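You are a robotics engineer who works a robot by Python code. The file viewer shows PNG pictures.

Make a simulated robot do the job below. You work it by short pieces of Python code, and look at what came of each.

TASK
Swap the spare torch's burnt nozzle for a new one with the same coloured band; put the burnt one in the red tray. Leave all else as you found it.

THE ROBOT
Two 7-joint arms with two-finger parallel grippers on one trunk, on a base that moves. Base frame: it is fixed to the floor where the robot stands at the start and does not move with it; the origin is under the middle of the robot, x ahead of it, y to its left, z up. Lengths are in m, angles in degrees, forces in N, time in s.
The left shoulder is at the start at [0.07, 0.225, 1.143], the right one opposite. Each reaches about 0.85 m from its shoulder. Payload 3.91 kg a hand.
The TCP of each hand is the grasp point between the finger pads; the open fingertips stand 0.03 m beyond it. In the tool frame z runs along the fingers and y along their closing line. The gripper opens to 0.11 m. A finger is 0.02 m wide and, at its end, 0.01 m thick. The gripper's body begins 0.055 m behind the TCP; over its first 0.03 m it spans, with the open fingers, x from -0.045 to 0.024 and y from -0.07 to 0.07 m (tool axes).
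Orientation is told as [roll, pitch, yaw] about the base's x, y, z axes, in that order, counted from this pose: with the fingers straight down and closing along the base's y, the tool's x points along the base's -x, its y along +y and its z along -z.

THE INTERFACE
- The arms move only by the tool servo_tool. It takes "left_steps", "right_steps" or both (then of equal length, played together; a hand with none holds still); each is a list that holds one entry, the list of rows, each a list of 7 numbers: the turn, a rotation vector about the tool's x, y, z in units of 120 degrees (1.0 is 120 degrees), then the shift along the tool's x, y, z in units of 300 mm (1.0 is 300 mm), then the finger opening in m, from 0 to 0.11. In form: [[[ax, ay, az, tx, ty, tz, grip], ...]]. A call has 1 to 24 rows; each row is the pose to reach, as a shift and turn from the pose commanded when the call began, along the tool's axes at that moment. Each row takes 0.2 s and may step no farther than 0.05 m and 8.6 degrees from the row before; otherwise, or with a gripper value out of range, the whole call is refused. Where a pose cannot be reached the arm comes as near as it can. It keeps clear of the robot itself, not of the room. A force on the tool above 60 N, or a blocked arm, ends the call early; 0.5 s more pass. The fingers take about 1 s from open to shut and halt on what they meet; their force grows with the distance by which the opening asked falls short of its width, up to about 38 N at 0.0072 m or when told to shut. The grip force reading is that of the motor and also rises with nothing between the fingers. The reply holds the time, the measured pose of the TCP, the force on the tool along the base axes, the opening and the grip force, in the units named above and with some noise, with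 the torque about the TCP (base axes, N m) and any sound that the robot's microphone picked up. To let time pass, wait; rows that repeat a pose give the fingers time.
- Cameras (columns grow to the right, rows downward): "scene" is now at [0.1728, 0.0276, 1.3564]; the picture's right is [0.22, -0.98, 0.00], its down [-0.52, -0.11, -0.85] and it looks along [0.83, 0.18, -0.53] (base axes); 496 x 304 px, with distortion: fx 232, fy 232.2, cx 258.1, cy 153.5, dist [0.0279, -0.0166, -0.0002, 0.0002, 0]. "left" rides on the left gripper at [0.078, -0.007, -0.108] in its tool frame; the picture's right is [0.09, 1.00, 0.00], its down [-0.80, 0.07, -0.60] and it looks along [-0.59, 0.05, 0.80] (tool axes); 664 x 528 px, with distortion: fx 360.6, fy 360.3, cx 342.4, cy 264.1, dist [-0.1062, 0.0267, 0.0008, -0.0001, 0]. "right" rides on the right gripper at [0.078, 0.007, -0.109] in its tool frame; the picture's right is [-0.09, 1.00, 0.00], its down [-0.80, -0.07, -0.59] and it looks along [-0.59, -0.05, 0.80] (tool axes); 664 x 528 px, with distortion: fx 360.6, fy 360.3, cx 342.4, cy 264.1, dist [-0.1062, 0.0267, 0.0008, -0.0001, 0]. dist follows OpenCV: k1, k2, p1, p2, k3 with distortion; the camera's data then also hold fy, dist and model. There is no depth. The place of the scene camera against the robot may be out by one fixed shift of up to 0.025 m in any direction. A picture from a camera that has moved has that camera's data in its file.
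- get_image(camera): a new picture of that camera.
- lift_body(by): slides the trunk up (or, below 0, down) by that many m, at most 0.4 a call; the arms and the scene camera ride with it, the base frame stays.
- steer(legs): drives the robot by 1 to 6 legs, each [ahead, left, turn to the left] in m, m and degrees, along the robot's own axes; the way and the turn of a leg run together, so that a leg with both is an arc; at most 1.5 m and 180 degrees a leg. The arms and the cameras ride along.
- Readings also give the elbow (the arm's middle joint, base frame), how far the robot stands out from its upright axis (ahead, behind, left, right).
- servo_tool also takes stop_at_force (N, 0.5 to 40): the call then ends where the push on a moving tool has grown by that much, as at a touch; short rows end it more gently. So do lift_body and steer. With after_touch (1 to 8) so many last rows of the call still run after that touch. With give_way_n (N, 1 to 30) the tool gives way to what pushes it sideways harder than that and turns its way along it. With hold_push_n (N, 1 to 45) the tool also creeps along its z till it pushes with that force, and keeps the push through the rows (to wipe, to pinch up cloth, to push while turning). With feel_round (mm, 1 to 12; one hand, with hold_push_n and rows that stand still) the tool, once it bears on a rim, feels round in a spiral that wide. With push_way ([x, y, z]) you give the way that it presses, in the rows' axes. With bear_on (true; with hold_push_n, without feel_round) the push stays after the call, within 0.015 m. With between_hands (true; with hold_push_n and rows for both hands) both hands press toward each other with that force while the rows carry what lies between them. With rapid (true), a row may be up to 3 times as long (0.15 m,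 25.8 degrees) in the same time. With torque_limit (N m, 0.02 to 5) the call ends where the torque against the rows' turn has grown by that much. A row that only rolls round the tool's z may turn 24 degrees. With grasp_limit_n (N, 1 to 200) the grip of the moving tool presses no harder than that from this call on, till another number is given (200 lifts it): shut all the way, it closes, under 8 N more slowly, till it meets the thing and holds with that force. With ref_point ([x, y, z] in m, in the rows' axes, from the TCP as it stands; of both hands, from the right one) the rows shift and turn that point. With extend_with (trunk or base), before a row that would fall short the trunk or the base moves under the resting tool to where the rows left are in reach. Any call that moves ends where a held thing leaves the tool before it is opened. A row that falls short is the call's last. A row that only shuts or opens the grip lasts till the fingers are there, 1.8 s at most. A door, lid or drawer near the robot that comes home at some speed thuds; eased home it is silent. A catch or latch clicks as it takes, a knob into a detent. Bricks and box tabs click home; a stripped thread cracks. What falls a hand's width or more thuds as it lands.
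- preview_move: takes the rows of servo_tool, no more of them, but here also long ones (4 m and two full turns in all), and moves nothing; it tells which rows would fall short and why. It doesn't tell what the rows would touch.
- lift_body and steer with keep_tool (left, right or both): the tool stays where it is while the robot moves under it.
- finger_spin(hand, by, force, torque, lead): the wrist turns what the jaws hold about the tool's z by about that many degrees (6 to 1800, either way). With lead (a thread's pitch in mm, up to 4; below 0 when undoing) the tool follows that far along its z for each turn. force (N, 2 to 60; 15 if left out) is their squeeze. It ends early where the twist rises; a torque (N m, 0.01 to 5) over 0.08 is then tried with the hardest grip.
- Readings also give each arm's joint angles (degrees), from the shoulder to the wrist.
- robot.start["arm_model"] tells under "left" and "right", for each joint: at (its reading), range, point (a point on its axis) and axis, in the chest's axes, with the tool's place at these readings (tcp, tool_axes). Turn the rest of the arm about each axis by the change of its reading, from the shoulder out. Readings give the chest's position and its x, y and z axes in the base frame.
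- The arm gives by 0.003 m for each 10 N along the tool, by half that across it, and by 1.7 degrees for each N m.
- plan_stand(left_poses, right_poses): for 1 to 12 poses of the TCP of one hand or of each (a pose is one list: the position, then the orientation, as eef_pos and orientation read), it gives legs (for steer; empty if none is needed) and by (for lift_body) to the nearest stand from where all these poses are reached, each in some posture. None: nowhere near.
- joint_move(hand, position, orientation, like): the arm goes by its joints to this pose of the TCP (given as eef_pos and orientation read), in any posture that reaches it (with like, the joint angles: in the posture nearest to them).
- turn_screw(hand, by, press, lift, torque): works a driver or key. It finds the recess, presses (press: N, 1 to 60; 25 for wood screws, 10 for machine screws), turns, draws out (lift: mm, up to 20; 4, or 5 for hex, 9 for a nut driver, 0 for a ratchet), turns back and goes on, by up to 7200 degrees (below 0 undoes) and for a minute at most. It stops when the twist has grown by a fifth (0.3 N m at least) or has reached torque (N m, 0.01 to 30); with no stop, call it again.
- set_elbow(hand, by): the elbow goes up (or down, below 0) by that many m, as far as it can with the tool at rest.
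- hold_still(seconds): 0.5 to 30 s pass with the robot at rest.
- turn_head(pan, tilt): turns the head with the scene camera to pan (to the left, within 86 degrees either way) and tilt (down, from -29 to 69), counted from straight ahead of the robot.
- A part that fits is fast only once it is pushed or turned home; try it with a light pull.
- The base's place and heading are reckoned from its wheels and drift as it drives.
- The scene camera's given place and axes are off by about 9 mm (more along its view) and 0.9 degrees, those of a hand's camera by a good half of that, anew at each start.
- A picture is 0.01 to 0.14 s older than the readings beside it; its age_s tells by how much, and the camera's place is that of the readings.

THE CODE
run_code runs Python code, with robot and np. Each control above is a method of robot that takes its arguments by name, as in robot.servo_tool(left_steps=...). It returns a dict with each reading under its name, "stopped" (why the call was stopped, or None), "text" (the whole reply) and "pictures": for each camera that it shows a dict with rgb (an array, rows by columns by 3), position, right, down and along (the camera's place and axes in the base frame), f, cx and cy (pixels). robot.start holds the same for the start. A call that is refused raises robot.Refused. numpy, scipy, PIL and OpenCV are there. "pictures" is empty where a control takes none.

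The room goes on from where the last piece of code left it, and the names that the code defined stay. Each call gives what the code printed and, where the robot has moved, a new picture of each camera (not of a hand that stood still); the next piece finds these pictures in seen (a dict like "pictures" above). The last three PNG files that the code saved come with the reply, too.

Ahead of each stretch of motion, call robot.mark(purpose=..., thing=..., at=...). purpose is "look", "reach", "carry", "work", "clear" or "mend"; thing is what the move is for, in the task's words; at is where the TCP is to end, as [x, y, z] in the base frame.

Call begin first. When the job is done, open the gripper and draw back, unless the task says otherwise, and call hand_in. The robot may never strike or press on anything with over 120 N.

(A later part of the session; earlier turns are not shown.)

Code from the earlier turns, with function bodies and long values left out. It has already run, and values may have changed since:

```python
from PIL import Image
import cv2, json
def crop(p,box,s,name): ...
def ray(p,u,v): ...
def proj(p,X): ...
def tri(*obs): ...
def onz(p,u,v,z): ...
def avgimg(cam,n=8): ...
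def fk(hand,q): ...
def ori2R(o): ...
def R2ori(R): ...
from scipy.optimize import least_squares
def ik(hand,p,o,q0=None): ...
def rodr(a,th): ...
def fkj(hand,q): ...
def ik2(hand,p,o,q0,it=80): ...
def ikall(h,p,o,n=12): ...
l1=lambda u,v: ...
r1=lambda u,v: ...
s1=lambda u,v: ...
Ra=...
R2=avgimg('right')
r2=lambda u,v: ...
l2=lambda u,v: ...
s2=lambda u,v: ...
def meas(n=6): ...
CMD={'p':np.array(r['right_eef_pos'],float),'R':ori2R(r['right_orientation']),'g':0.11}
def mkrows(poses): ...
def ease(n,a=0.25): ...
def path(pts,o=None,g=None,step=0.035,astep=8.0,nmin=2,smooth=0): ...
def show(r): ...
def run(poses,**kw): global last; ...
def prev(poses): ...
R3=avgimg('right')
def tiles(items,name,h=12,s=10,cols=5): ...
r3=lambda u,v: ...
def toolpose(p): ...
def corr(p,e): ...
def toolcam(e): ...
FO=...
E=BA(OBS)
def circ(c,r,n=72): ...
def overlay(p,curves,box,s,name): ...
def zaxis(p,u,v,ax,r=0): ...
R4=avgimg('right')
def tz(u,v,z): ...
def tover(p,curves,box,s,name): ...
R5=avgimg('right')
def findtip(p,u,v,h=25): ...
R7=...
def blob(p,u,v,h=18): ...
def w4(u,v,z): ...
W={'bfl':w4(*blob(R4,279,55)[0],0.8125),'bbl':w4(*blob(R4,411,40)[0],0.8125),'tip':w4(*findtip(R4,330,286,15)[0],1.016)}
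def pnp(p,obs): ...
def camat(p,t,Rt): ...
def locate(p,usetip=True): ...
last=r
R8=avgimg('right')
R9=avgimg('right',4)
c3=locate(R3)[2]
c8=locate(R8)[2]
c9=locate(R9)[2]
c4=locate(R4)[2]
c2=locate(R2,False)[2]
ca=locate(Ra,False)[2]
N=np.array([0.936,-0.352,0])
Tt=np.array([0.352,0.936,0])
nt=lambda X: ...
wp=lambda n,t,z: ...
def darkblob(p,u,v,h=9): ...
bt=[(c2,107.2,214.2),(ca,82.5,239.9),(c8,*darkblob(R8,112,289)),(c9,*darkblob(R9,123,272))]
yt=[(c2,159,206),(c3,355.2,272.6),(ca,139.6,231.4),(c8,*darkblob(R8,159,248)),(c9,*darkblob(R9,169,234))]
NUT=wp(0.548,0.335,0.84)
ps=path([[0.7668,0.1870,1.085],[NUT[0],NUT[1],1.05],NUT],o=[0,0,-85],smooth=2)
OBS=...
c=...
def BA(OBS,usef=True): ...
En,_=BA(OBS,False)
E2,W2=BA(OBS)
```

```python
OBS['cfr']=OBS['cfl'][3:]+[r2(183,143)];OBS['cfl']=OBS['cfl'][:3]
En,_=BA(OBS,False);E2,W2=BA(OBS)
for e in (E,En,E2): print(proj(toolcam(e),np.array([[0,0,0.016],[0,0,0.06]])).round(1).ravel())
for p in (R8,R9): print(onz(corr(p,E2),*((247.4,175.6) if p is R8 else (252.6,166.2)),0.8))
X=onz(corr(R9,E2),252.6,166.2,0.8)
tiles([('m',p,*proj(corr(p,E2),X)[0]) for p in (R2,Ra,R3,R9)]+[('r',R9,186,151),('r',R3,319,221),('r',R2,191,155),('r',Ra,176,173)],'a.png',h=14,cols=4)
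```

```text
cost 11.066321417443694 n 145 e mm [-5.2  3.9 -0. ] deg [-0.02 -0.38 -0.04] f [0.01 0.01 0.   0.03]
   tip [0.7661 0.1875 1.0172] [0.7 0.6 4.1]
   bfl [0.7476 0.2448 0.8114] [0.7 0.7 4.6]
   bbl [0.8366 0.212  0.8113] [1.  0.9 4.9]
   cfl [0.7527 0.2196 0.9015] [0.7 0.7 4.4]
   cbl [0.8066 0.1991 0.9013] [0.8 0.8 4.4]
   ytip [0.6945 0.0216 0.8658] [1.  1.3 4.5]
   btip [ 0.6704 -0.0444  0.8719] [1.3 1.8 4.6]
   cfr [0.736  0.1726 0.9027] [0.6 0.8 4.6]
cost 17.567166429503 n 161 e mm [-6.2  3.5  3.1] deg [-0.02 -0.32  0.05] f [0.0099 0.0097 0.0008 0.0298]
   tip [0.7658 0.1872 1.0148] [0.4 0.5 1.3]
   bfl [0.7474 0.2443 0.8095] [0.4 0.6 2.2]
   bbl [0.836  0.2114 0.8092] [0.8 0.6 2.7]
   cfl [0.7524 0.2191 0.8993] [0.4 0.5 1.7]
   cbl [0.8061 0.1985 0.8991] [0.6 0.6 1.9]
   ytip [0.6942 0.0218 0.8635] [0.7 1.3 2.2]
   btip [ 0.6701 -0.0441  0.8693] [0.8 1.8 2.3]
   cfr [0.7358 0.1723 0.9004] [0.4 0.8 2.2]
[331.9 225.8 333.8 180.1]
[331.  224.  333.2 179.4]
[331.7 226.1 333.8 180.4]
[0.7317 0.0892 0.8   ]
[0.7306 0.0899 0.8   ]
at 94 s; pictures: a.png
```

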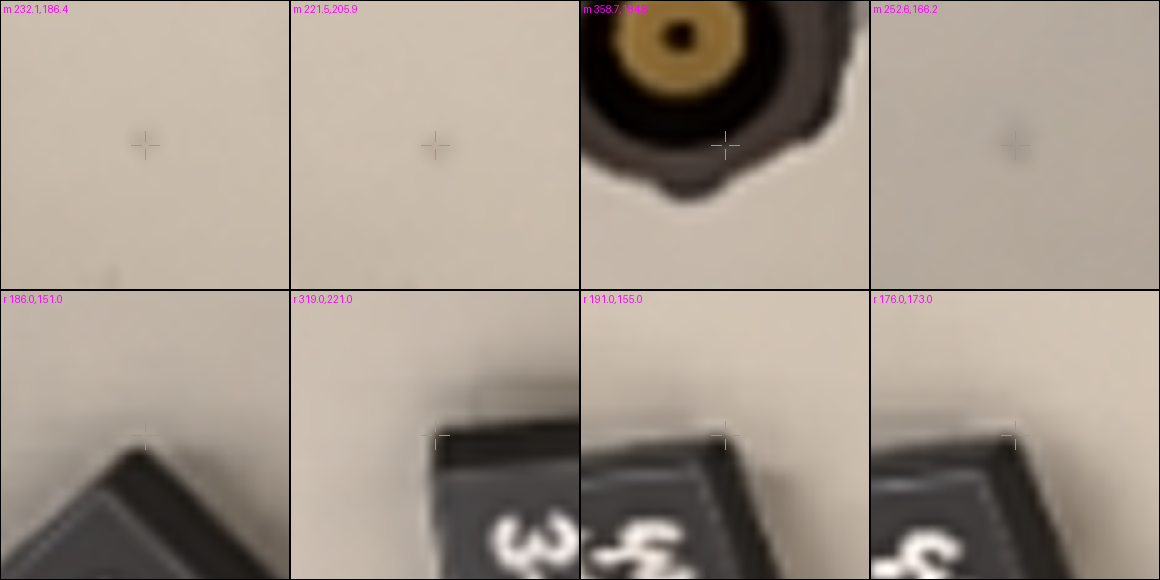

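```python
E=E2;TC=toolcam(E);W.update(W2);AXY=W['tip'][:2].copy()
NUT=wp(0.55,0.335,0.842)
robot.mark(purpose='carry',thing="spare torch's nozzle nut",at=[float(NUT[0]),float(NUT[1]),0.832])
ps=path([[0.7668,0.1870,1.09],[NUT[0],NUT[1],1.05],NUT],o=[0,0,-85],smooth=2)
r=run(ps)
if not r['stopped']:
    r=run(path([NUT-[0,0,0.016]],step=0.002),stop_at_force=3)
R10=avgimg('right',4)
```

```text
t 97.8 stopped None | pos [0.6355, 0.119, 0.8391] [-0.1, -0.1, -85.2] F [0.4, -1.8, -0.6] T [-0.01, 0.0, -0.02] w 0.0373 18.0 q [102.2, 47.9, -126.0, 116.5, -62.3, -4.4, -140.5] chest z 1.2065
time_s: 99.8
left_eef_pos: [0.7959, 0.5757, 1.2287]
left_orientation: [0.0, 0.0, -20.8]
left_wrist_force: [0.0, 0.1, 0.9]
left_wrist_torque: [-0.01, 0.01, 0.0]
left_width: 0.1101
left_gripper_force: 0.0
left_joint angles: [-3.2, 145.7, 30.6, 109.9, -83.5, 58.9, 131.6]
left_elbow: [0.5707, 0.782, 1.4584]
right_eef_pos: [0.6332, 0.1182, 0.833]
right_orientation: [-0.1, -0.1, -85.2]
right_wrist_force: [0.2, 0.0, -0.3]
right_wrist_torque: [0.0, 0.0, -0.03]
right_width: 0.0373
right_gripper_force: 18.0
right_joint angles: [101.3, 47.7, -126.3, 116.0, -61.6, -5.1, -140.9]
right_elbow: [0.4471, -0.0507, 1.2348]
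right joints allow a turn about the tool's z of: [320.0, -30.0]
trunk travel left (down, up): [-0.701, 0.239]
robot x, y, heading: [0.3389, 0.4565, -20.8]
stands out: [0.455, 0.265, 0.464, 0.514]
chest position: [0.3422, 0.4551, 1.2065]
chest axes: [[0.9352, -0.3542, -0.0035], [0.3542, 0.9352, 0.0001], [0.0033, -0.0013, 1.0]]
head pan, tilt: [12.5, 31.7]
stopped in row 7 (right hand): the force on the tool changed by as much as was asked; the commanded pose now lies on the row's line, as far along as the tool got
t 99.8 stopped stopped in row 7 (right hand): the force on the tool changed by as much as was asked; the commanded pose now lies on the row's line, as far along as the tool got | pos [0.6332, 0.1182, 0.833] [-0.1, -0.1, -85.2] F [0.2, 0.0, -0.3] T [0.0, 0.0, -0.03] w 0.0373 18.0 q [101.3, 47.7, -126.3, 116.0, -61.6, -5.1, -140.9] chest z 1.2065
at 100 s; pictures: scene, right
```

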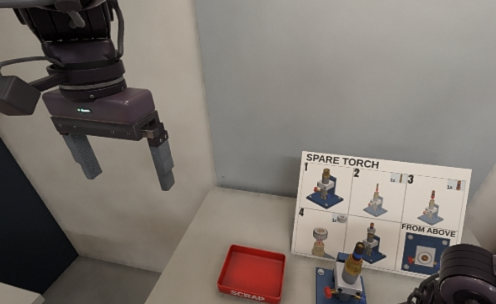

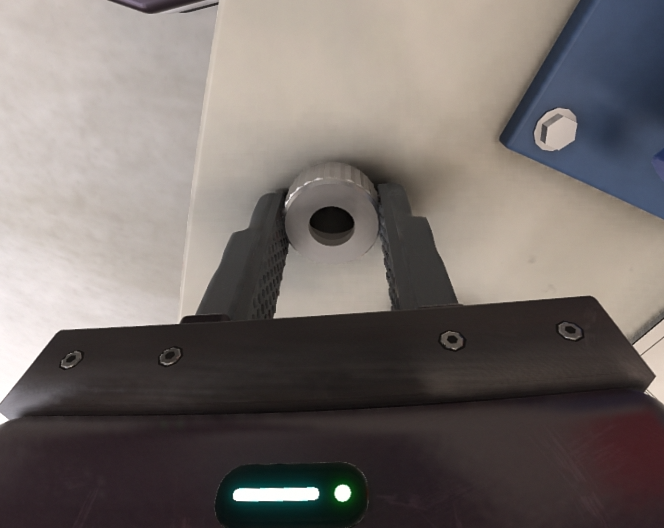

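```python
NUTPOSE=toolpose(R10);print(NUTPOSE[0],R2ori(NUTPOSE[1]))
def run(poses,**kw):
    global last
    r=robot.servo_tool(right_steps=[mkrows(poses)],**kw);last=r
    P=np.array([CMD['p']]+[p[0] for p in poses])
    CMD['p'],CMD['R'],CMD['g']=np.array(poses[-1][0],float),poses[-1][1],poses[-1][2]
    if r['stopped']:
        m=np.array(r['right_eef_pos'],float);D=np.concatenate([np.linspace(P[i],P[i+1],30) for i in range(len(P)-1)])
        CMD['p']=D[np.argmin(np.linalg.norm(D-m,axis=1))]
    show(r);x=r['text'].split('head pan')[1].split('\n')[1:]
    if x:print(x)
    return r
CMD['p']=np.array([NUT[0],NUT[1],0.833]);CMD['R']=ori2R([0,0,-85])
robot.mark(purpose='clear',thing="spare torch's nozzle nut",at=[float(NUT[0]),float(NUT[1]),0.833])
r=run([(CMD['p'],CMD['R'],0.05)])
R11=avgimg('right',3);print(toolpose(R11)[0])
robot.mark(purpose='reach',thing="burnt nozzle",at=[0.7658,0.1872,1.014])
ps=path([[NUT[0],NUT[1],1.07],[0.7645,0.188,1.10],[0.7645,0.188,1.055]],o=[0,0,-111],smooth=2)
ps=[(p,R,0.05 if i<5 else max(0.034,0.05-0.004*(i-4))) for i,(p,R,g) in enumerate(ps)]
r=run(ps)
R12=avgimg('right',4);t,Rt,c=locate(R12)
overlay(c,[circ(W['tip'],0.008)],(270,90,410,240),7,'a.png')
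Image.fromarray(R11['rgb']).save('b.png')
```

```text
[0.63311734 0.11927145 0.83370099] [ -0.14025144  -0.20774138 -85.12812934]
t 100.5 stopped None | pos [0.6329, 0.1182, 0.8335] [-0.1, -0.1, -85.2] F [0.3, 1.2, -0.4] T [-0.03, -0.01, -0.01] w 0.0504 0.1 q [101.4, 47.8, -126.3, 116.1, -61.7, -5.0, -140.9] chest z 1.2065
[0.63303301 0.11967238 0.83272844]
t 104.6 stopped None | pos [0.7643, 0.1881, 1.056] [0.0, 0.0, -111.0] F [-0.7, -0.2, 0.5] T [-0.02, -0.01, -0.02] w 0.0352 0.0 q [129.1, 21.9, -121.1, 97.5, -70.5, 33.3, -108.2] chest z 1.2049
located [0.7649 0.1881 1.0553] [   0.07    0.1  -111.03] 0.9
at 105 s; pictures: scene, right, a.png, b.png
```

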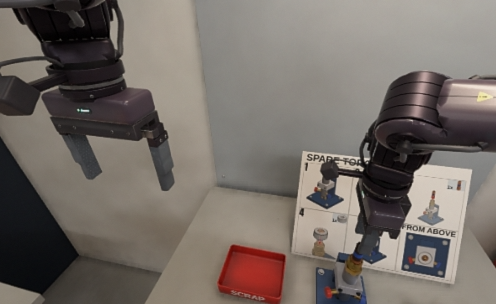

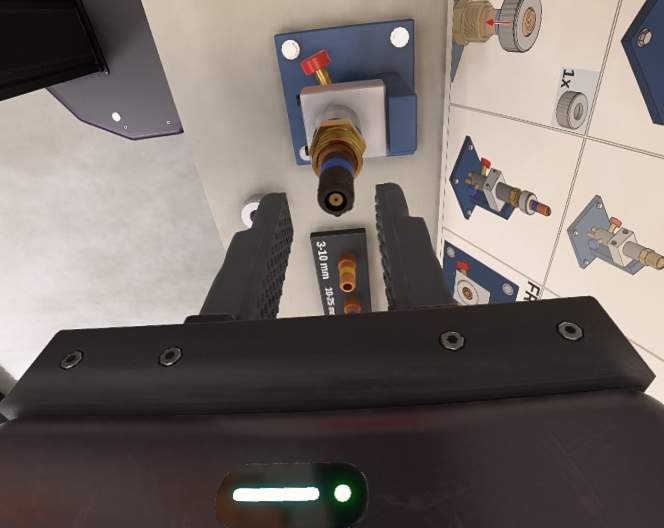

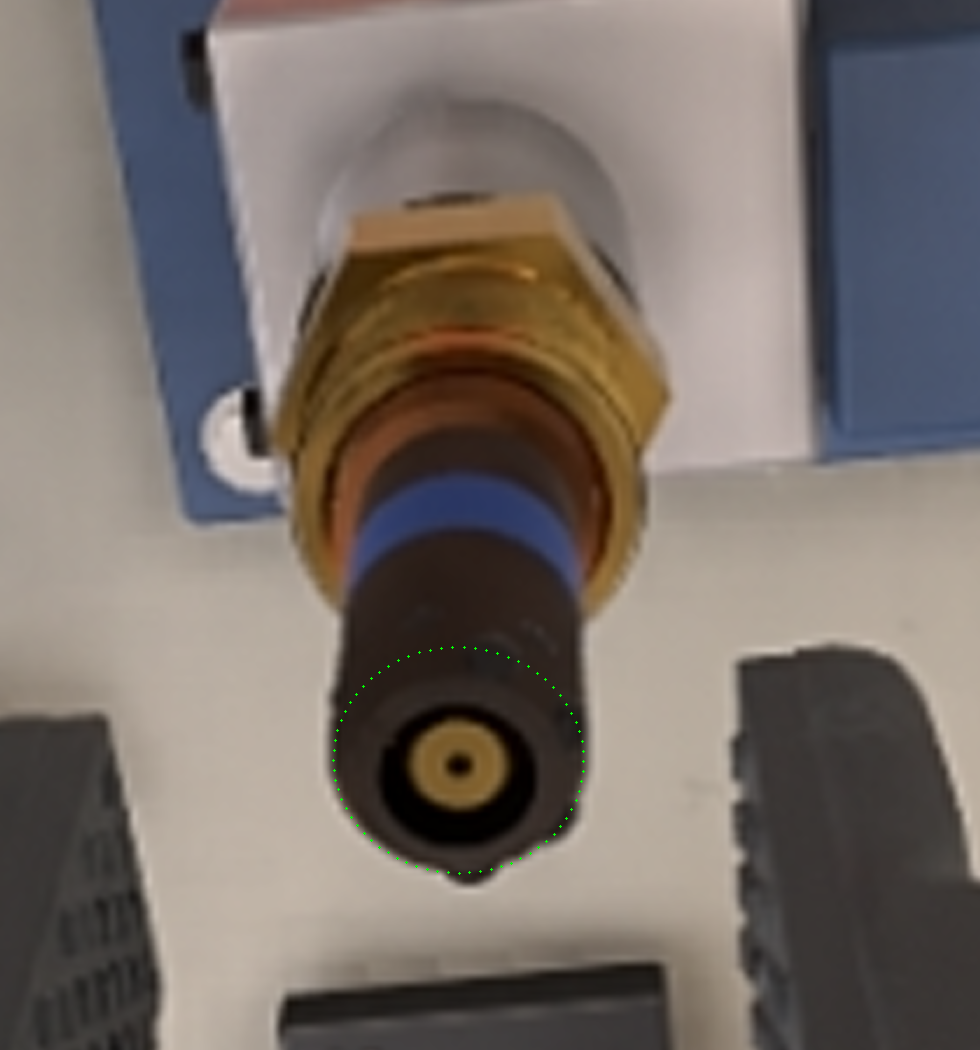

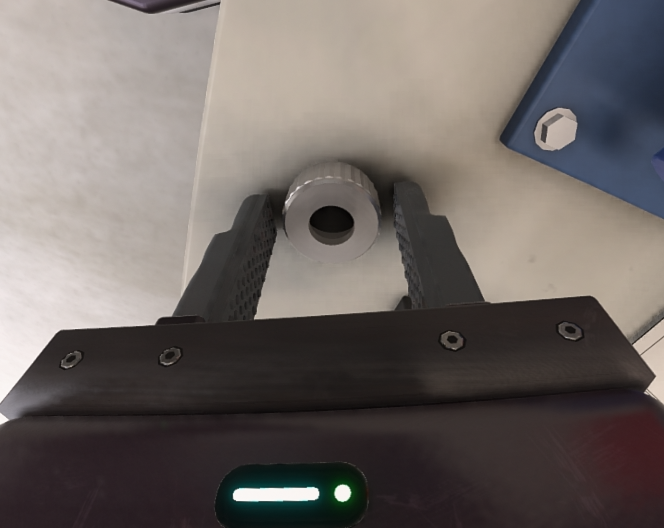

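```python
CMD['p']=t.copy()
r=run(path([[*AXY,1.014]],g=0.026,step=0.015))
R13=avgimg('right',4);t,Rt,c=locate(R13)
print('tip in tool',Rt.T@(W['tip']-t))
if np.linalg.norm((Rt.T@(W['tip']-t))[:2])<0.0015:
    r=run([(CMD['p'],CMD['R'],0.0)],grasp_limit_n=18)
    R14=avgimg('right',4);t,Rt,c=locate(R14)
    tover(R14,[circ([0,0,-0.001],0.008)],(240,120,440,340),5,'a.png')
```

```text
t 105.9 stopped None | pos [0.7651, 0.1867, 1.0126] [-0.1, -0.1, -111.0] F [-0.1, -0.9, -0.2] T [0.0, -0.01, 0.01] w 0.026 0.0 q [124.4, 22.1, -122.6, 98.2, -67.3, 28.5, -107.0] chest z 1.2049
located [0.7659 0.1862 1.0137] [  -0.09   -0.09 -110.91] 0.2
tip in tool [ 0.00090632 -0.00053627 -0.0010428 ]
t 107.6 stopped None | pos [0.7656, 0.1869, 1.0126] [-0.1, -0.2, -111.0] F [-0.8, 0.6, -1.4] T [0.03, 0.0, -0.01] w 0.0167 15.5 q [124.3, 21.8, -122.6, 98.0, -67.5, 28.6, -107.1] chest z 1.2049
located [0.7659 0.1865 1.0138] [  -0.08   -0.31 -110.95] 0.6
at 108 s; pictures: scene, right, a.png
```

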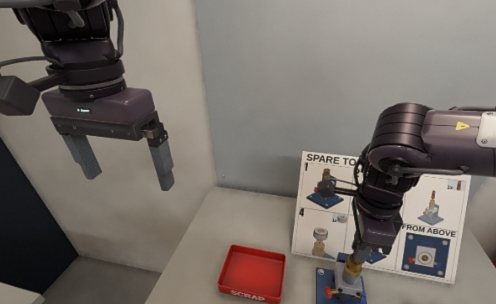

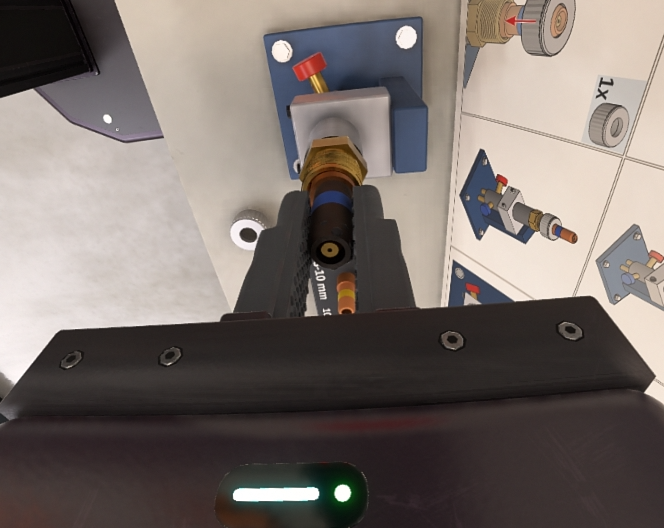

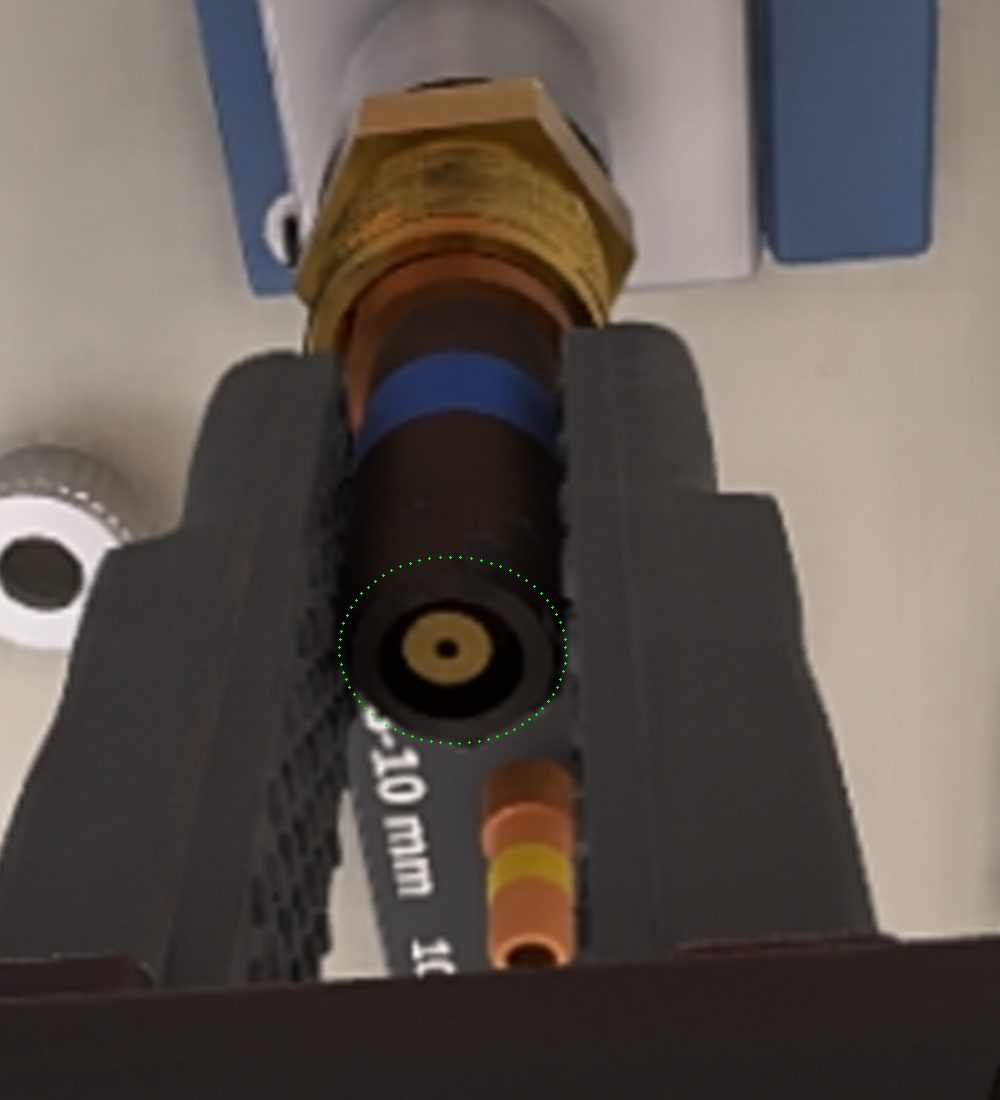

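```python
TRAY=wp(0.655,0.655,0.87)
robot.mark(purpose='carry',thing="burnt nozzle",at=[float(x) for x in TRAY])
r=run(path([CMD['p']+[0,0,0.014]],step=0.005),stop_at_force=12)
R15=avgimg('right',4)
a=R15['rgb'][238:262,316:344].astype(float);nb=int(((a[...,0]-a[...,2]>35)&(a[...,1]>0.68*a[...,0])&(a[...,0]>70)).sum());print('brass px',nb)
if not r['stopped'] and nb<40:
    r=run(path([[*AXY,1.092]],step=0.008),stop_at_force=8)
R16=avgimg('right');t,Rt,c=locate(R16,False);S16=avgimg('scene');L16=avgimg('left')
overlay(c,[circ(W['tip'],0.003,24)],(260,90,420,280),6,'a.png');crop(S16,(325,205,395,300),10,'b.png');crop(L16,(0,120,110,230),8,'c.png')
```

```text
t 108.8 stopped None | pos [0.7659, 0.1875, 1.0292] [-0.1, -0.2, -111.0] F [-0.7, 0.2, -0.8] T [0.01, 0.0, -0.03] w 0.0167 16.0 q [126.0, 21.9, -121.8, 98.0, -68.8, 30.2, -107.4] chest z 1.2049
brass px 0
t 112.0 stopped None | pos [0.7649, 0.1863, 1.0911] [-0.1, -0.2, -111.0] F [0.1, 0.1, -1.0] T [0.0, 0.05, 0.01] w 0.0167 15.4 q [133.1, 21.2, -120.8, 95.7, -73.6, 38.0, -110.8] chest z 1.2051
located [0.7637 0.1857 1.0915] [  -0.15   -0.17 -110.93] 0.1
at 112 s; pictures: scene, right, a.png, b.png, c.png
```

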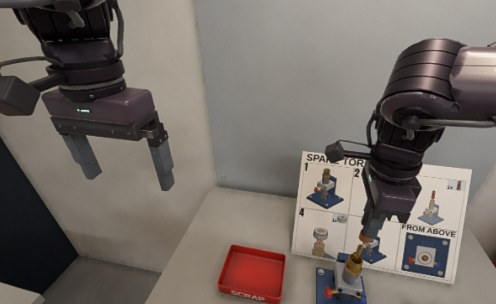

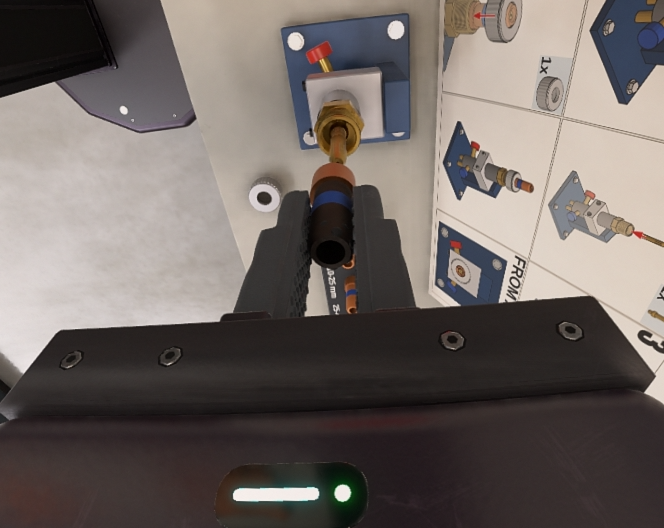

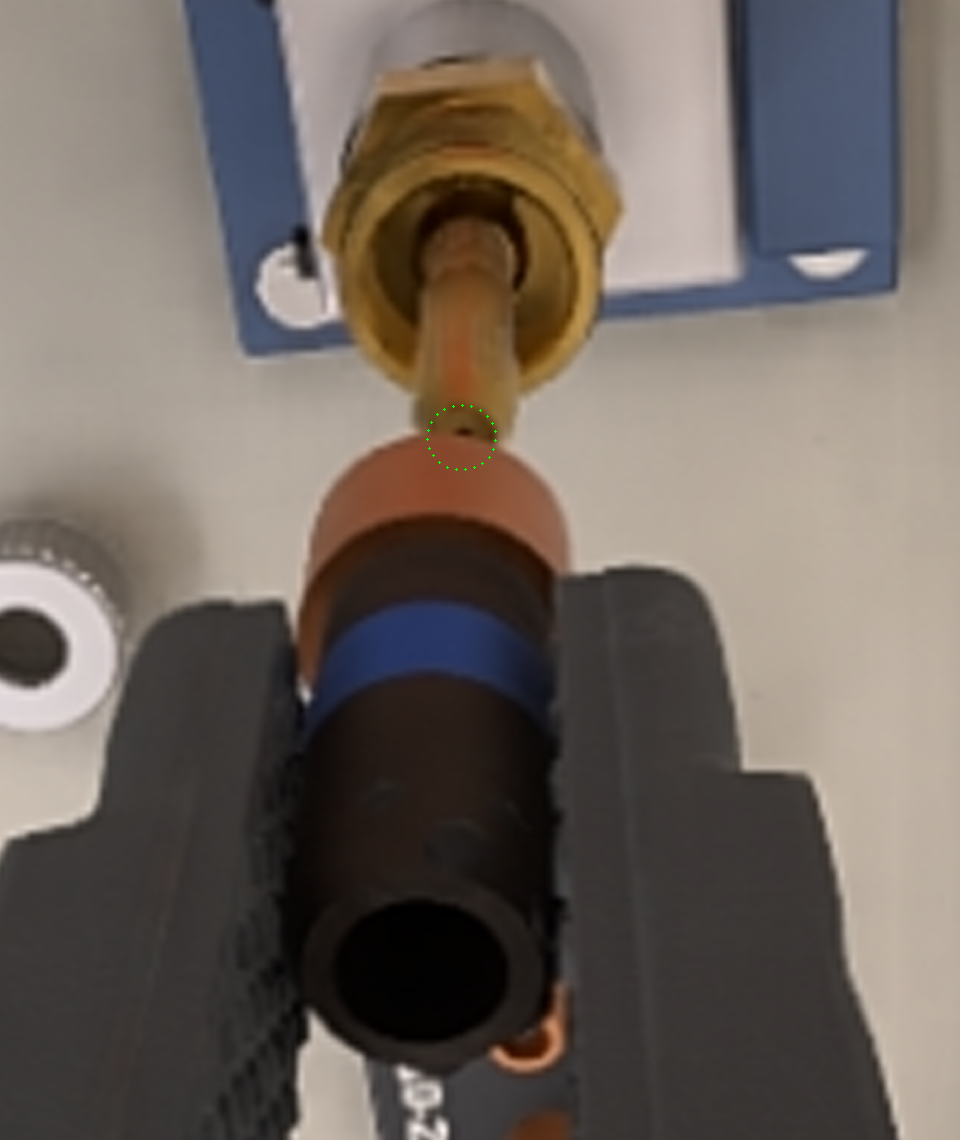

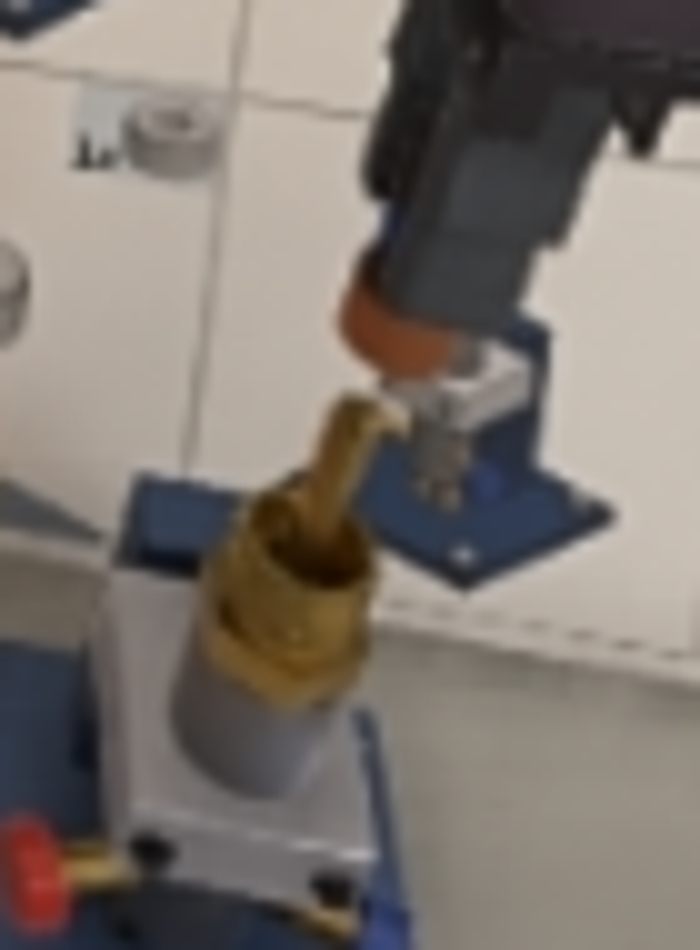

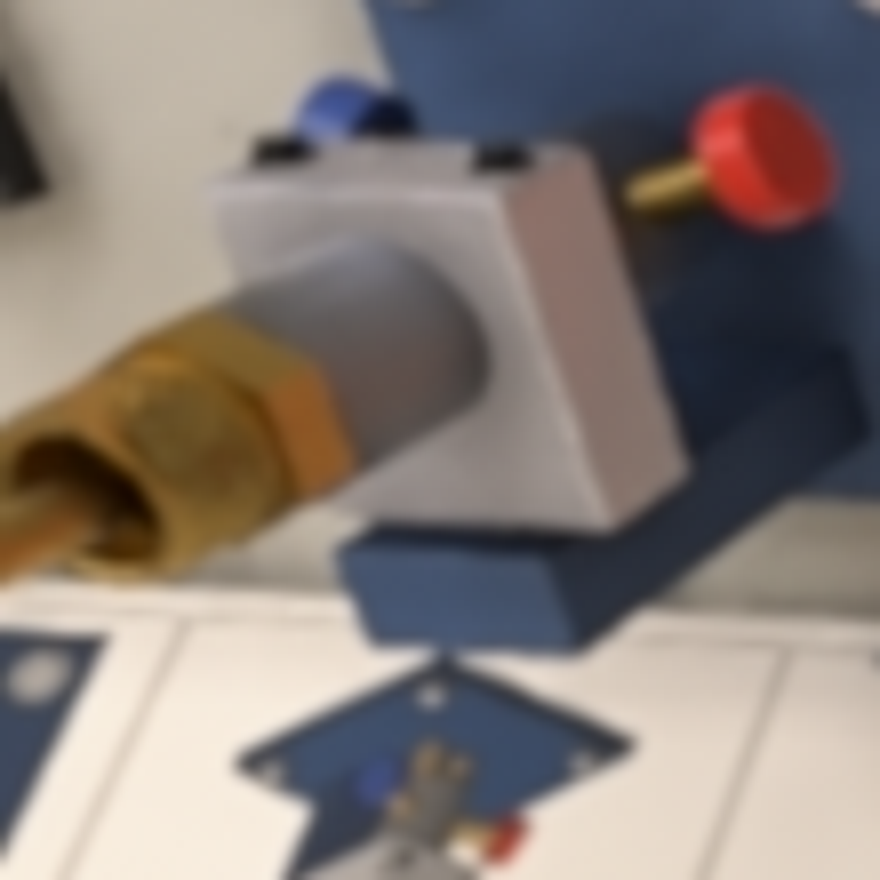

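```python
print('nozzle bottom in tool',zaxis(TC,260+440/6,90+432/6,np.array([0.0007,0]),0.01))
TRAY=wp(0.650,0.652,0.872)
ps=path([wp(0.650,0.652,1.10),TRAY],smooth=2)
print(np.array([nt(p[0]) for p in ps]));prev(ps)
def chest(r): return np.array(r['chest position']),np.array(r['chest axes']).T
def armclear(ps,r):
    cp,cR=chest(r);q=r['right_joint angles']
    for p,R,g in ps:
        s=ik2('right',cR.T@(p-cp),cR.T@R,q,it=20);q=s[0];pts=fkj('right',q)[2]@cR.T+cp
        seg=np.concatenate([np.linspace(pts[3],pts[4],20),np.linspace(pts[4],pts[5],6)])
        print(s[:3],'forearm-to-torch top',np.linalg.norm(seg-W['tip'],axis=1).min().round(3))
armclear(ps[::2]+ps[-1:],last)
```

```text
nozzle bottom in tool [0.0107 0.0009 0.0567]
[[0.651 0.449 1.092]
 [0.651 0.461 1.093]
 [0.651 0.482 1.093]
 [0.651 0.511 1.095]
 [0.65  0.543 1.096]
 [0.65  0.576 1.093]
 [0.65  0.608 1.086]
 [0.65  0.632 1.064]
 [0.65  0.644 1.035]
 [0.65  0.651 1.003]
 [0.65  0.652 0.97 ]
 [0.65  0.652 0.937]
 [0.65  0.652 0.909]
 [0.65  0.652 0.888]
 [0.65  0.652 0.876]
 [0.65  0.652 0.872]]
every row is in reach
(array([ 134.,   19., -123.,   94.,  -71.,   40., -110.]), 0.0, 13) forearm-to-torch top 0.268
(array([ 133.,   14., -122.,   91.,  -70.,   41., -107.]), 0.0, 14) forearm-to-torch top 0.269
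(array([ 133.,    4., -121.,   84.,  -68.,   45., -102.]), 0.0, 16) forearm-to-torch top 0.29
(array([ 130.,   -7., -120.,   75.,  -66.,   47.,  -98.]), 0.0, 16) forearm-to-torch top 0.306
(array([ 123.,  -13., -119.,   69.,  -66.,   42.,  -97.]), 0.0, 10) forearm-to-torch top 0.294
(array([ 112.,  -14., -118.,   66.,  -67.,   33.,  -98.]), 0.0, 9) forearm-to-torch top 0.252
(array([ 102.,  -14., -117.,   63.,  -69.,   24., -101.]), 0.0, 9) forearm-to-torch top 0.22
(array([  96.,  -15., -115.,   59.,  -69.,   18., -104.]), 0.0, 8) forearm-to-torch top 0.209
(array([  95.,  -15., -115.,   59.,  -70.,   18., -104.]), 0.0, 8) forearm-to-torch top 0.204
at 112 s; pictures: scene
```

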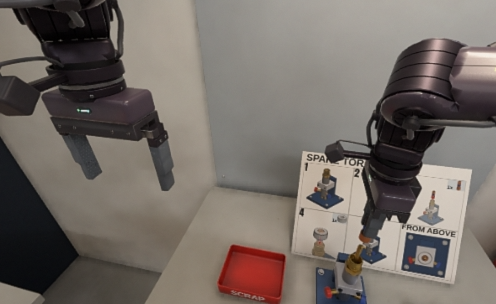

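```python
robot.mark(purpose='carry',thing="burnt nozzle",at=[float(TRAY[0]),float(TRAY[1]),0.86])
r=run(ps)
if not r['stopped']:
    r=run(path([TRAY-[0,0,0.018]],step=0.0025),stop_at_force=3)
```

```text
t 115.7 stopped None | pos [0.839, 0.3802, 0.8732] [0.1, 0.1, -111.0] F [0.6, 0.9, 0.0] T [0.0, -0.03, -0.04] w 0.0167 16.1 q [100.0, -14.9, -121.9, 63.7, -62.1, 23.2, -98.0] chest z 1.2071
t 118.0 stopped stopped in row 9 (right hand): the force on the tool changed by as much as was asked; the commanded pose now lies on the row's line, as far along as the tool got | pos [0.8371, 0.3815, 0.8594] [0.1, 0.1, -111.0] F [-0.4, 0.4, -0.2] T [0.0, -0.05, -0.02] w 0.0167 16.0 q [97.0, -14.5, -120.4, 62.4, -63.6, 20.2, -99.8] chest z 1.2068
["stopped in row 9 (right hand): the force on the tool changed by as much as was asked; the commanded pose now lies on the row's line, as far along as the tool got"]
at 118 s; pictures: scene, right
```

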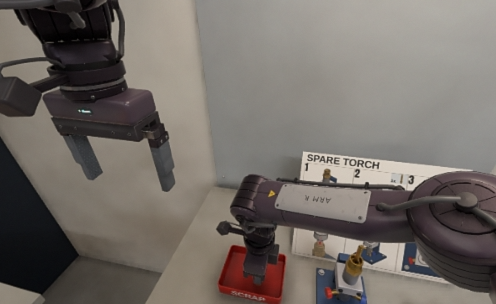

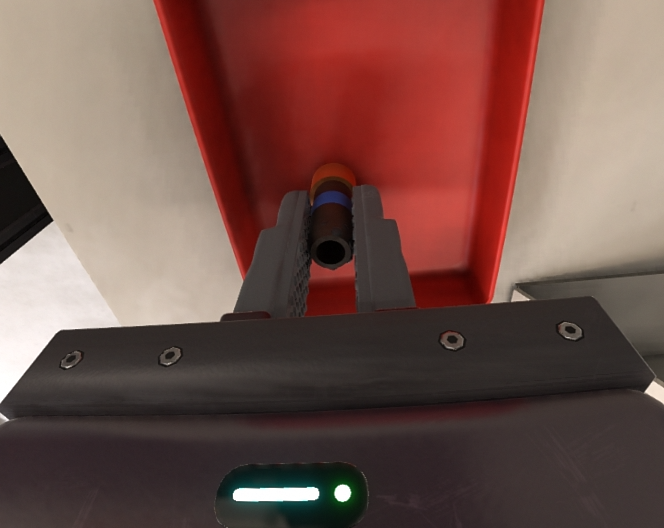

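```python
robot.mark(purpose='clear',thing="burnt nozzle",at=[float(x) for x in CMD['p']])
r=run([(CMD['p'],CMD['R'],0.036)])
B=W['btip'].copy();print(nt(B))
ps=path([wp(0.65,0.652,1.09),wp(0.63,0.33,1.10),[B[0],B[1],0.975],[B[0],B[1],0.915]],smooth=2,step=0.045)
print(np.array([nt(p[0]) for p in ps]).T)
pv=robot.preview_move(right_steps=[mkrows(ps)])['text'];print(pv)
if 'every row is in reach' in pv:
    robot.mark(purpose='reach',thing="new nozzle with the blue band",at=[float(B[0]),float(B[1]),0.867])
    r=run(ps)
    R17=avgimg('right');c=corr(R17,E);print(toolpose(R17)[0])
    overlay(c,[circ(B,0.005,24),circ(B-[0,0,0.059],0.01)],(260,100,420,260),6,'a.png')
```

```text
t 118.8 stopped None | pos [0.8379, 0.3809, 0.8595] [0.0, 0.0, -111.0] F [-0.7, -0.2, 0.5] T [-0.02, -0.01, 0.01] w 0.0355 0.0 q [97.0, -14.8, -120.5, 62.0, -63.7, 20.5, -99.9] chest z 1.2068
(0.643, 0.195, 0.869)
[[0.65  0.65  0.65  0.65  0.65  0.65  0.649 0.647 0.644 0.641 0.639 0.636 0.635 0.634 0.634 0.637 0.639 0.642 0.643 0.643 0.643 0.643]
 [0.652 0.652 0.652 0.652 0.652 0.647 0.632 0.598 0.556 0.512 0.468 0.424 0.38  0.336 0.296 0.26  0.229 0.207 0.195 0.195 0.195 0.195]
 [0.864 0.876 0.896 0.925 0.961 1.004 1.046 1.073 1.087 1.094 1.096 1.094 1.09  1.079 1.061 1.035 1.005 0.977 0.951 0.931 0.919 0.915]]
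every row is in reach
t 124.1 stopped None | pos [0.6699, -0.0454, 0.9126] [0.0, 0.1, -111.0] F [0.2, 0.4, 0.1] T [0.02, 0.0, 0.0] w 0.0355 0.2 q [115.3, 56.8, -130.6, 96.2, -69.4, 11.4, -143.1] chest z 1.2087
[ 0.66948165 -0.04592377  0.91239055]
at 124 s; pictures: scene, right, a.png
```

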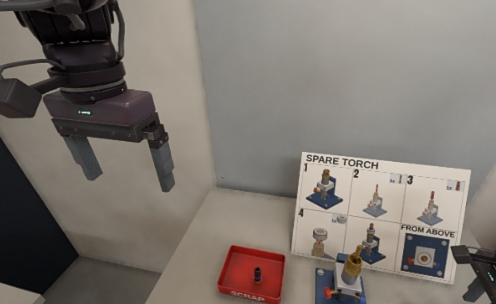

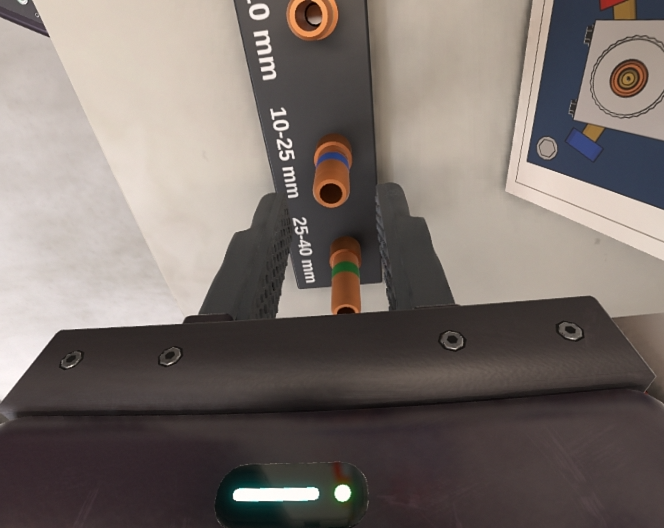

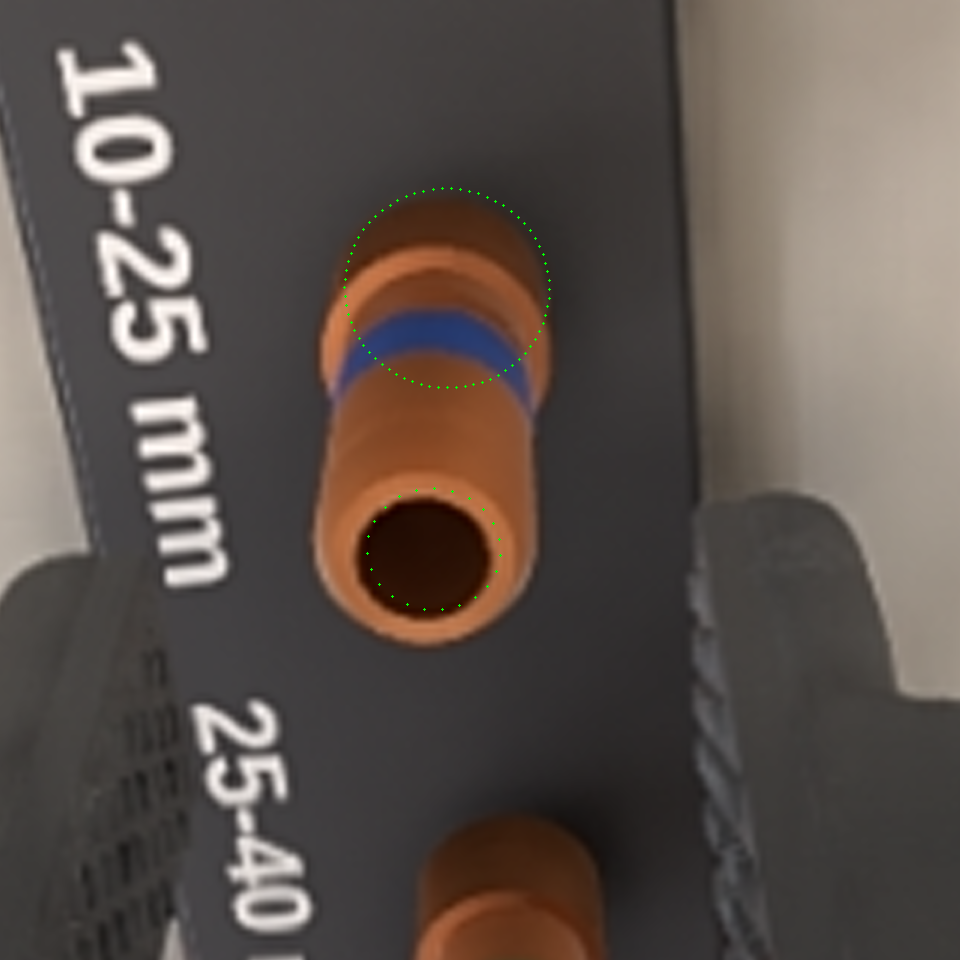

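```python
t,Rt=toolpose(R17);d=tz(330.8,193,t[2]-0.8697);print(d)
B2=t+Rt@d;print(B2)
CMD['p']=t+[0,0,0.0007]
r=run(path([[B2[0],B2[1],0.867]],g=0.026,step=0.015))
R18=avgimg('right',4);t,Rt=toolpose(R18);uv=darkblob(R18,331,251,22);d=tz(*uv,t[2]-0.8697);print(t,uv,d)
if np.linalg.norm(d[:2])<0.0015:
    r=run([(CMD['p'],CMD['R'],0.0)],grasp_limit_n=18)
R19=avgimg('right',4)
tover(R19,[circ([0,0,-0.003],0.005,36),circ([0,0,0.0567],0.01)],(260,120,420,290),6,'a.png')
```

```text
[ 0.0015 -0.0009  0.0427]
[ 0.6692257  -0.04415799  0.86969199]
t 125.4 stopped None | pos [0.6692, -0.0437, 0.8676] [0.0, 0.2, -111.0] F [-0.5, 0.1, 0.6] T [0.02, 0.02, 0.01] w 0.0256 0.0 q [106.8, 56.5, -128.1, 93.9, -65.3, 7.6, -143.7] chest z 1.2084
[ 0.66974172 -0.04312902  0.86620951] [330.58955224 255.56156716] [-0.0003  0.     -0.0035]
t 126.4 stopped None | pos [0.6691, -0.0432, 0.868] [-0.1, -0.1, -111.1] F [0.3, -0.6, 0.4] T [-0.01, 0.02, 0.02] w 0.0165 15.0 q [106.9, 56.3, -128.1, 94.0, -65.5, 7.5, -143.5] chest z 1.2084
at 126 s; pictures: scene, right, a.png
```

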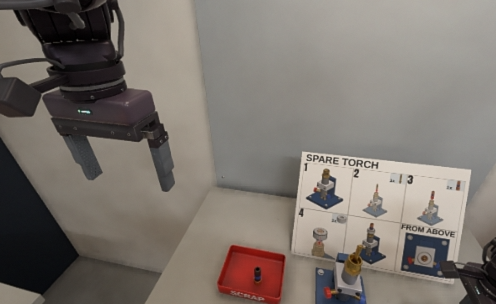

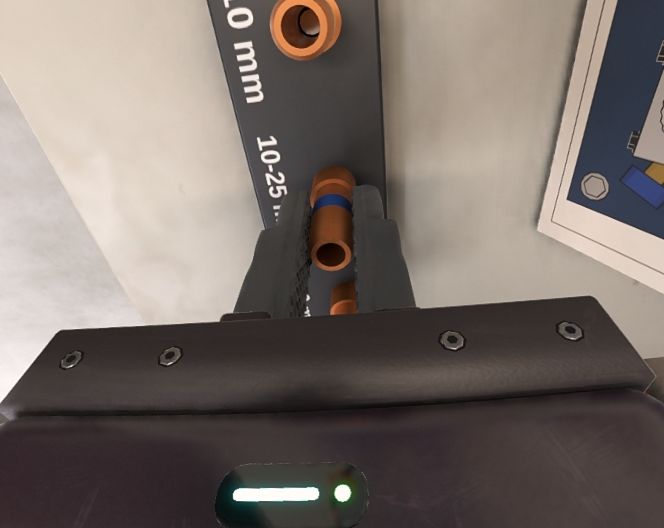

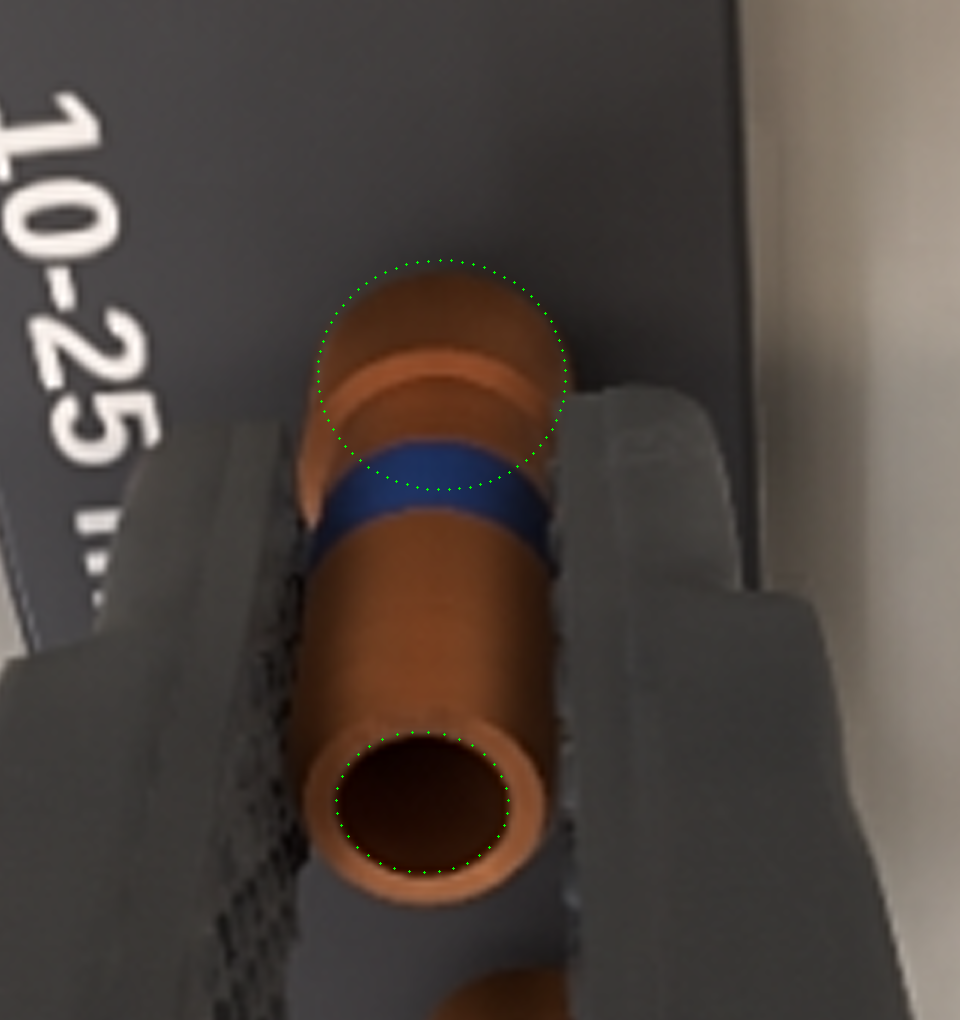

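```python
robot.mark(purpose='carry',thing="new nozzle with the blue band",at=[float(AXY[0]),float(AXY[1]),1.014])
r=run(path([CMD['p']+[0,0,0.04]],step=0.008),stop_at_force=6)
if not r['stopped']:
    p0=CMD['p']
    ps=path([[p0[0],p0[1],0.975],wp(0.645,0.34,1.115),[*AXY,1.115],[*AXY,1.097]],smooth=2,step=0.03)
    print(np.array([nt(p[0]) for p in ps]).T)
    pv=robot.preview_move(right_steps=[mkrows(ps)])['text'];print(pv)
    if 'every row is in reach' in pv:
        r=run(ps)
        R20=avgimg('right');t,Rt,c=locate(R20,False)
        overlay(c,[circ(W['tip'],0.003,24),circ(t+Rt@[0,0,0.0567],0.01),circ(t+Rt@[0,0,-0.003],0.005)],(260,90,420,280),6,'a.png')
```

```text
t 128.6 stopped None | pos [0.6687, -0.0417, 0.9078] [0.0, 0.0, -111.1] F [-0.3, 0.0, -0.8] T [-0.01, 0.02, -0.02] w 0.0165 15.0 q [111.7, 57.9, -126.3, 96.1, -71.2, 9.3, -143.6] chest z 1.2084
[[0.642 0.642 0.642 0.642 0.642 0.643 0.643 0.644 0.644 0.645 0.646 0.647 0.648 0.65  0.651 0.651 0.651]
 [0.194 0.194 0.194 0.2   0.214 0.233 0.253 0.274 0.296 0.319 0.345 0.373 0.401 0.426 0.442 0.445 0.445]
 [0.911 0.921 0.938 0.962 0.987 1.01  1.031 1.052 1.071 1.089 1.103 1.113 1.115 1.114 1.109 1.1   1.097]]
every row is in reach
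t 133.0 stopped None | pos [0.7665, 0.1887, 1.0971] [-0.1, -0.1, -111.1] F [0.1, 0.3, -0.6] T [-0.01, 0.0, 0.02] w 0.0165 14.5 q [135.3, 19.8, -123.3, 95.5, -71.0, 40.2, -109.8] chest z 1.2081
located [0.7663 0.1878 1.0976] [  -0.21   -0.11 -110.99] 0.6
at 133 s; pictures: scene, right, a.png
```

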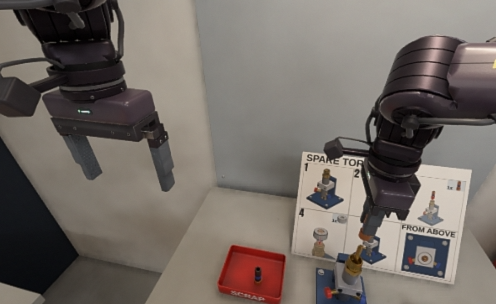

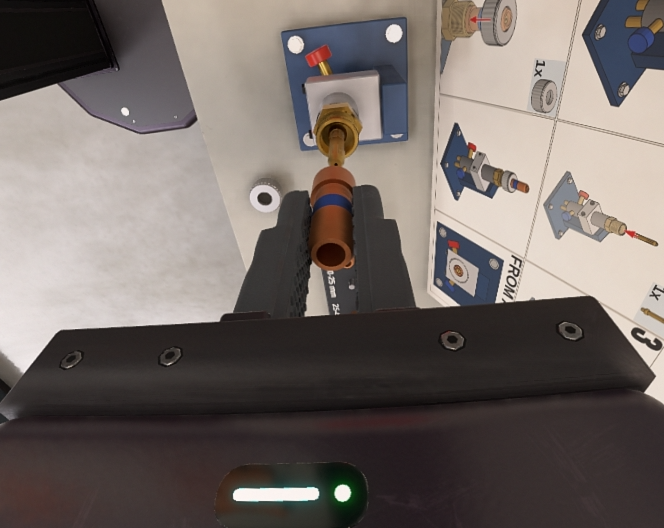

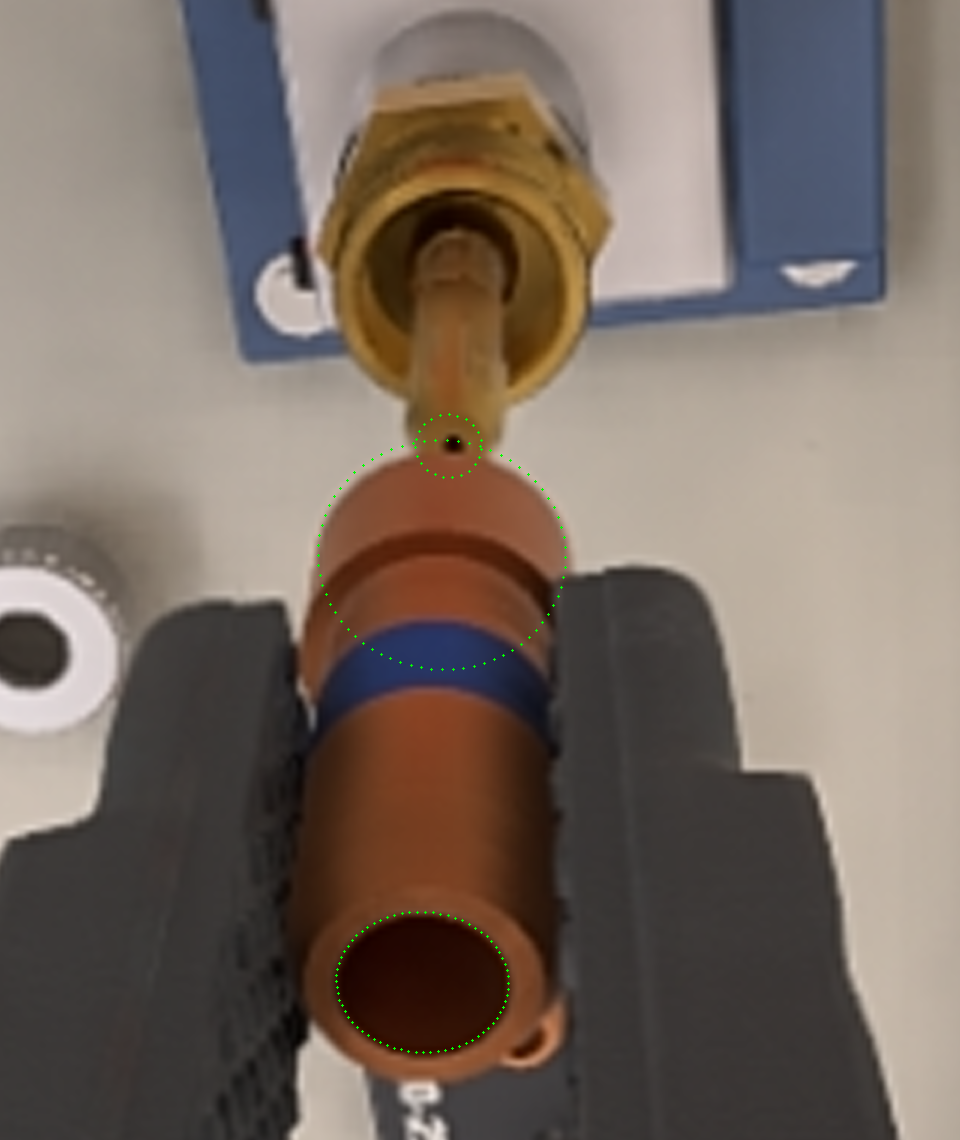

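```python
d=tz(335.5,163.8,t[2]-W['tip'][2]);print('tip in tool',d)
off=np.array([-0.0007,0,0])
CMD['p']=t.copy()
tgt=t+Rt@(np.array([d[0],d[1],0])-off);print(tgt)
r=run(path([[tgt[0],tgt[1],1.085],[tgt[0],tgt[1],1.04]],step=0.006),stop_at_force=3)
R21=avgimg('right',4);t,Rt,c=locate(R21,False)
overlay(c,[circ([*AXY,0.972],0.0135),circ(t+Rt@[-0.0008,0,0.0567],0.01),circ(t+Rt@[0,0,-0.003],0.005)],(260,90,420,280),6,'a.png')
```

```text
tip in tool [-0.0003  0.0005  0.0828]
[0.76690573 0.18802378 1.09762083]
t 136.1 stopped None | pos [0.766, 0.1881, 1.0407] [-0.1, -0.1, -111.1] F [0.5, -1.2, -0.6] T [-0.01, -0.02, 0.0] w 0.0165 15.0 q [129.0, 20.6, -124.2, 98.0, -66.6, 33.1, -106.5] chest z 1.2081
located [0.7669 0.1884 1.0404] [  -0.23   -0.18 -111.02] 0.2
at 136 s; pictures: scene, right, a.png
```

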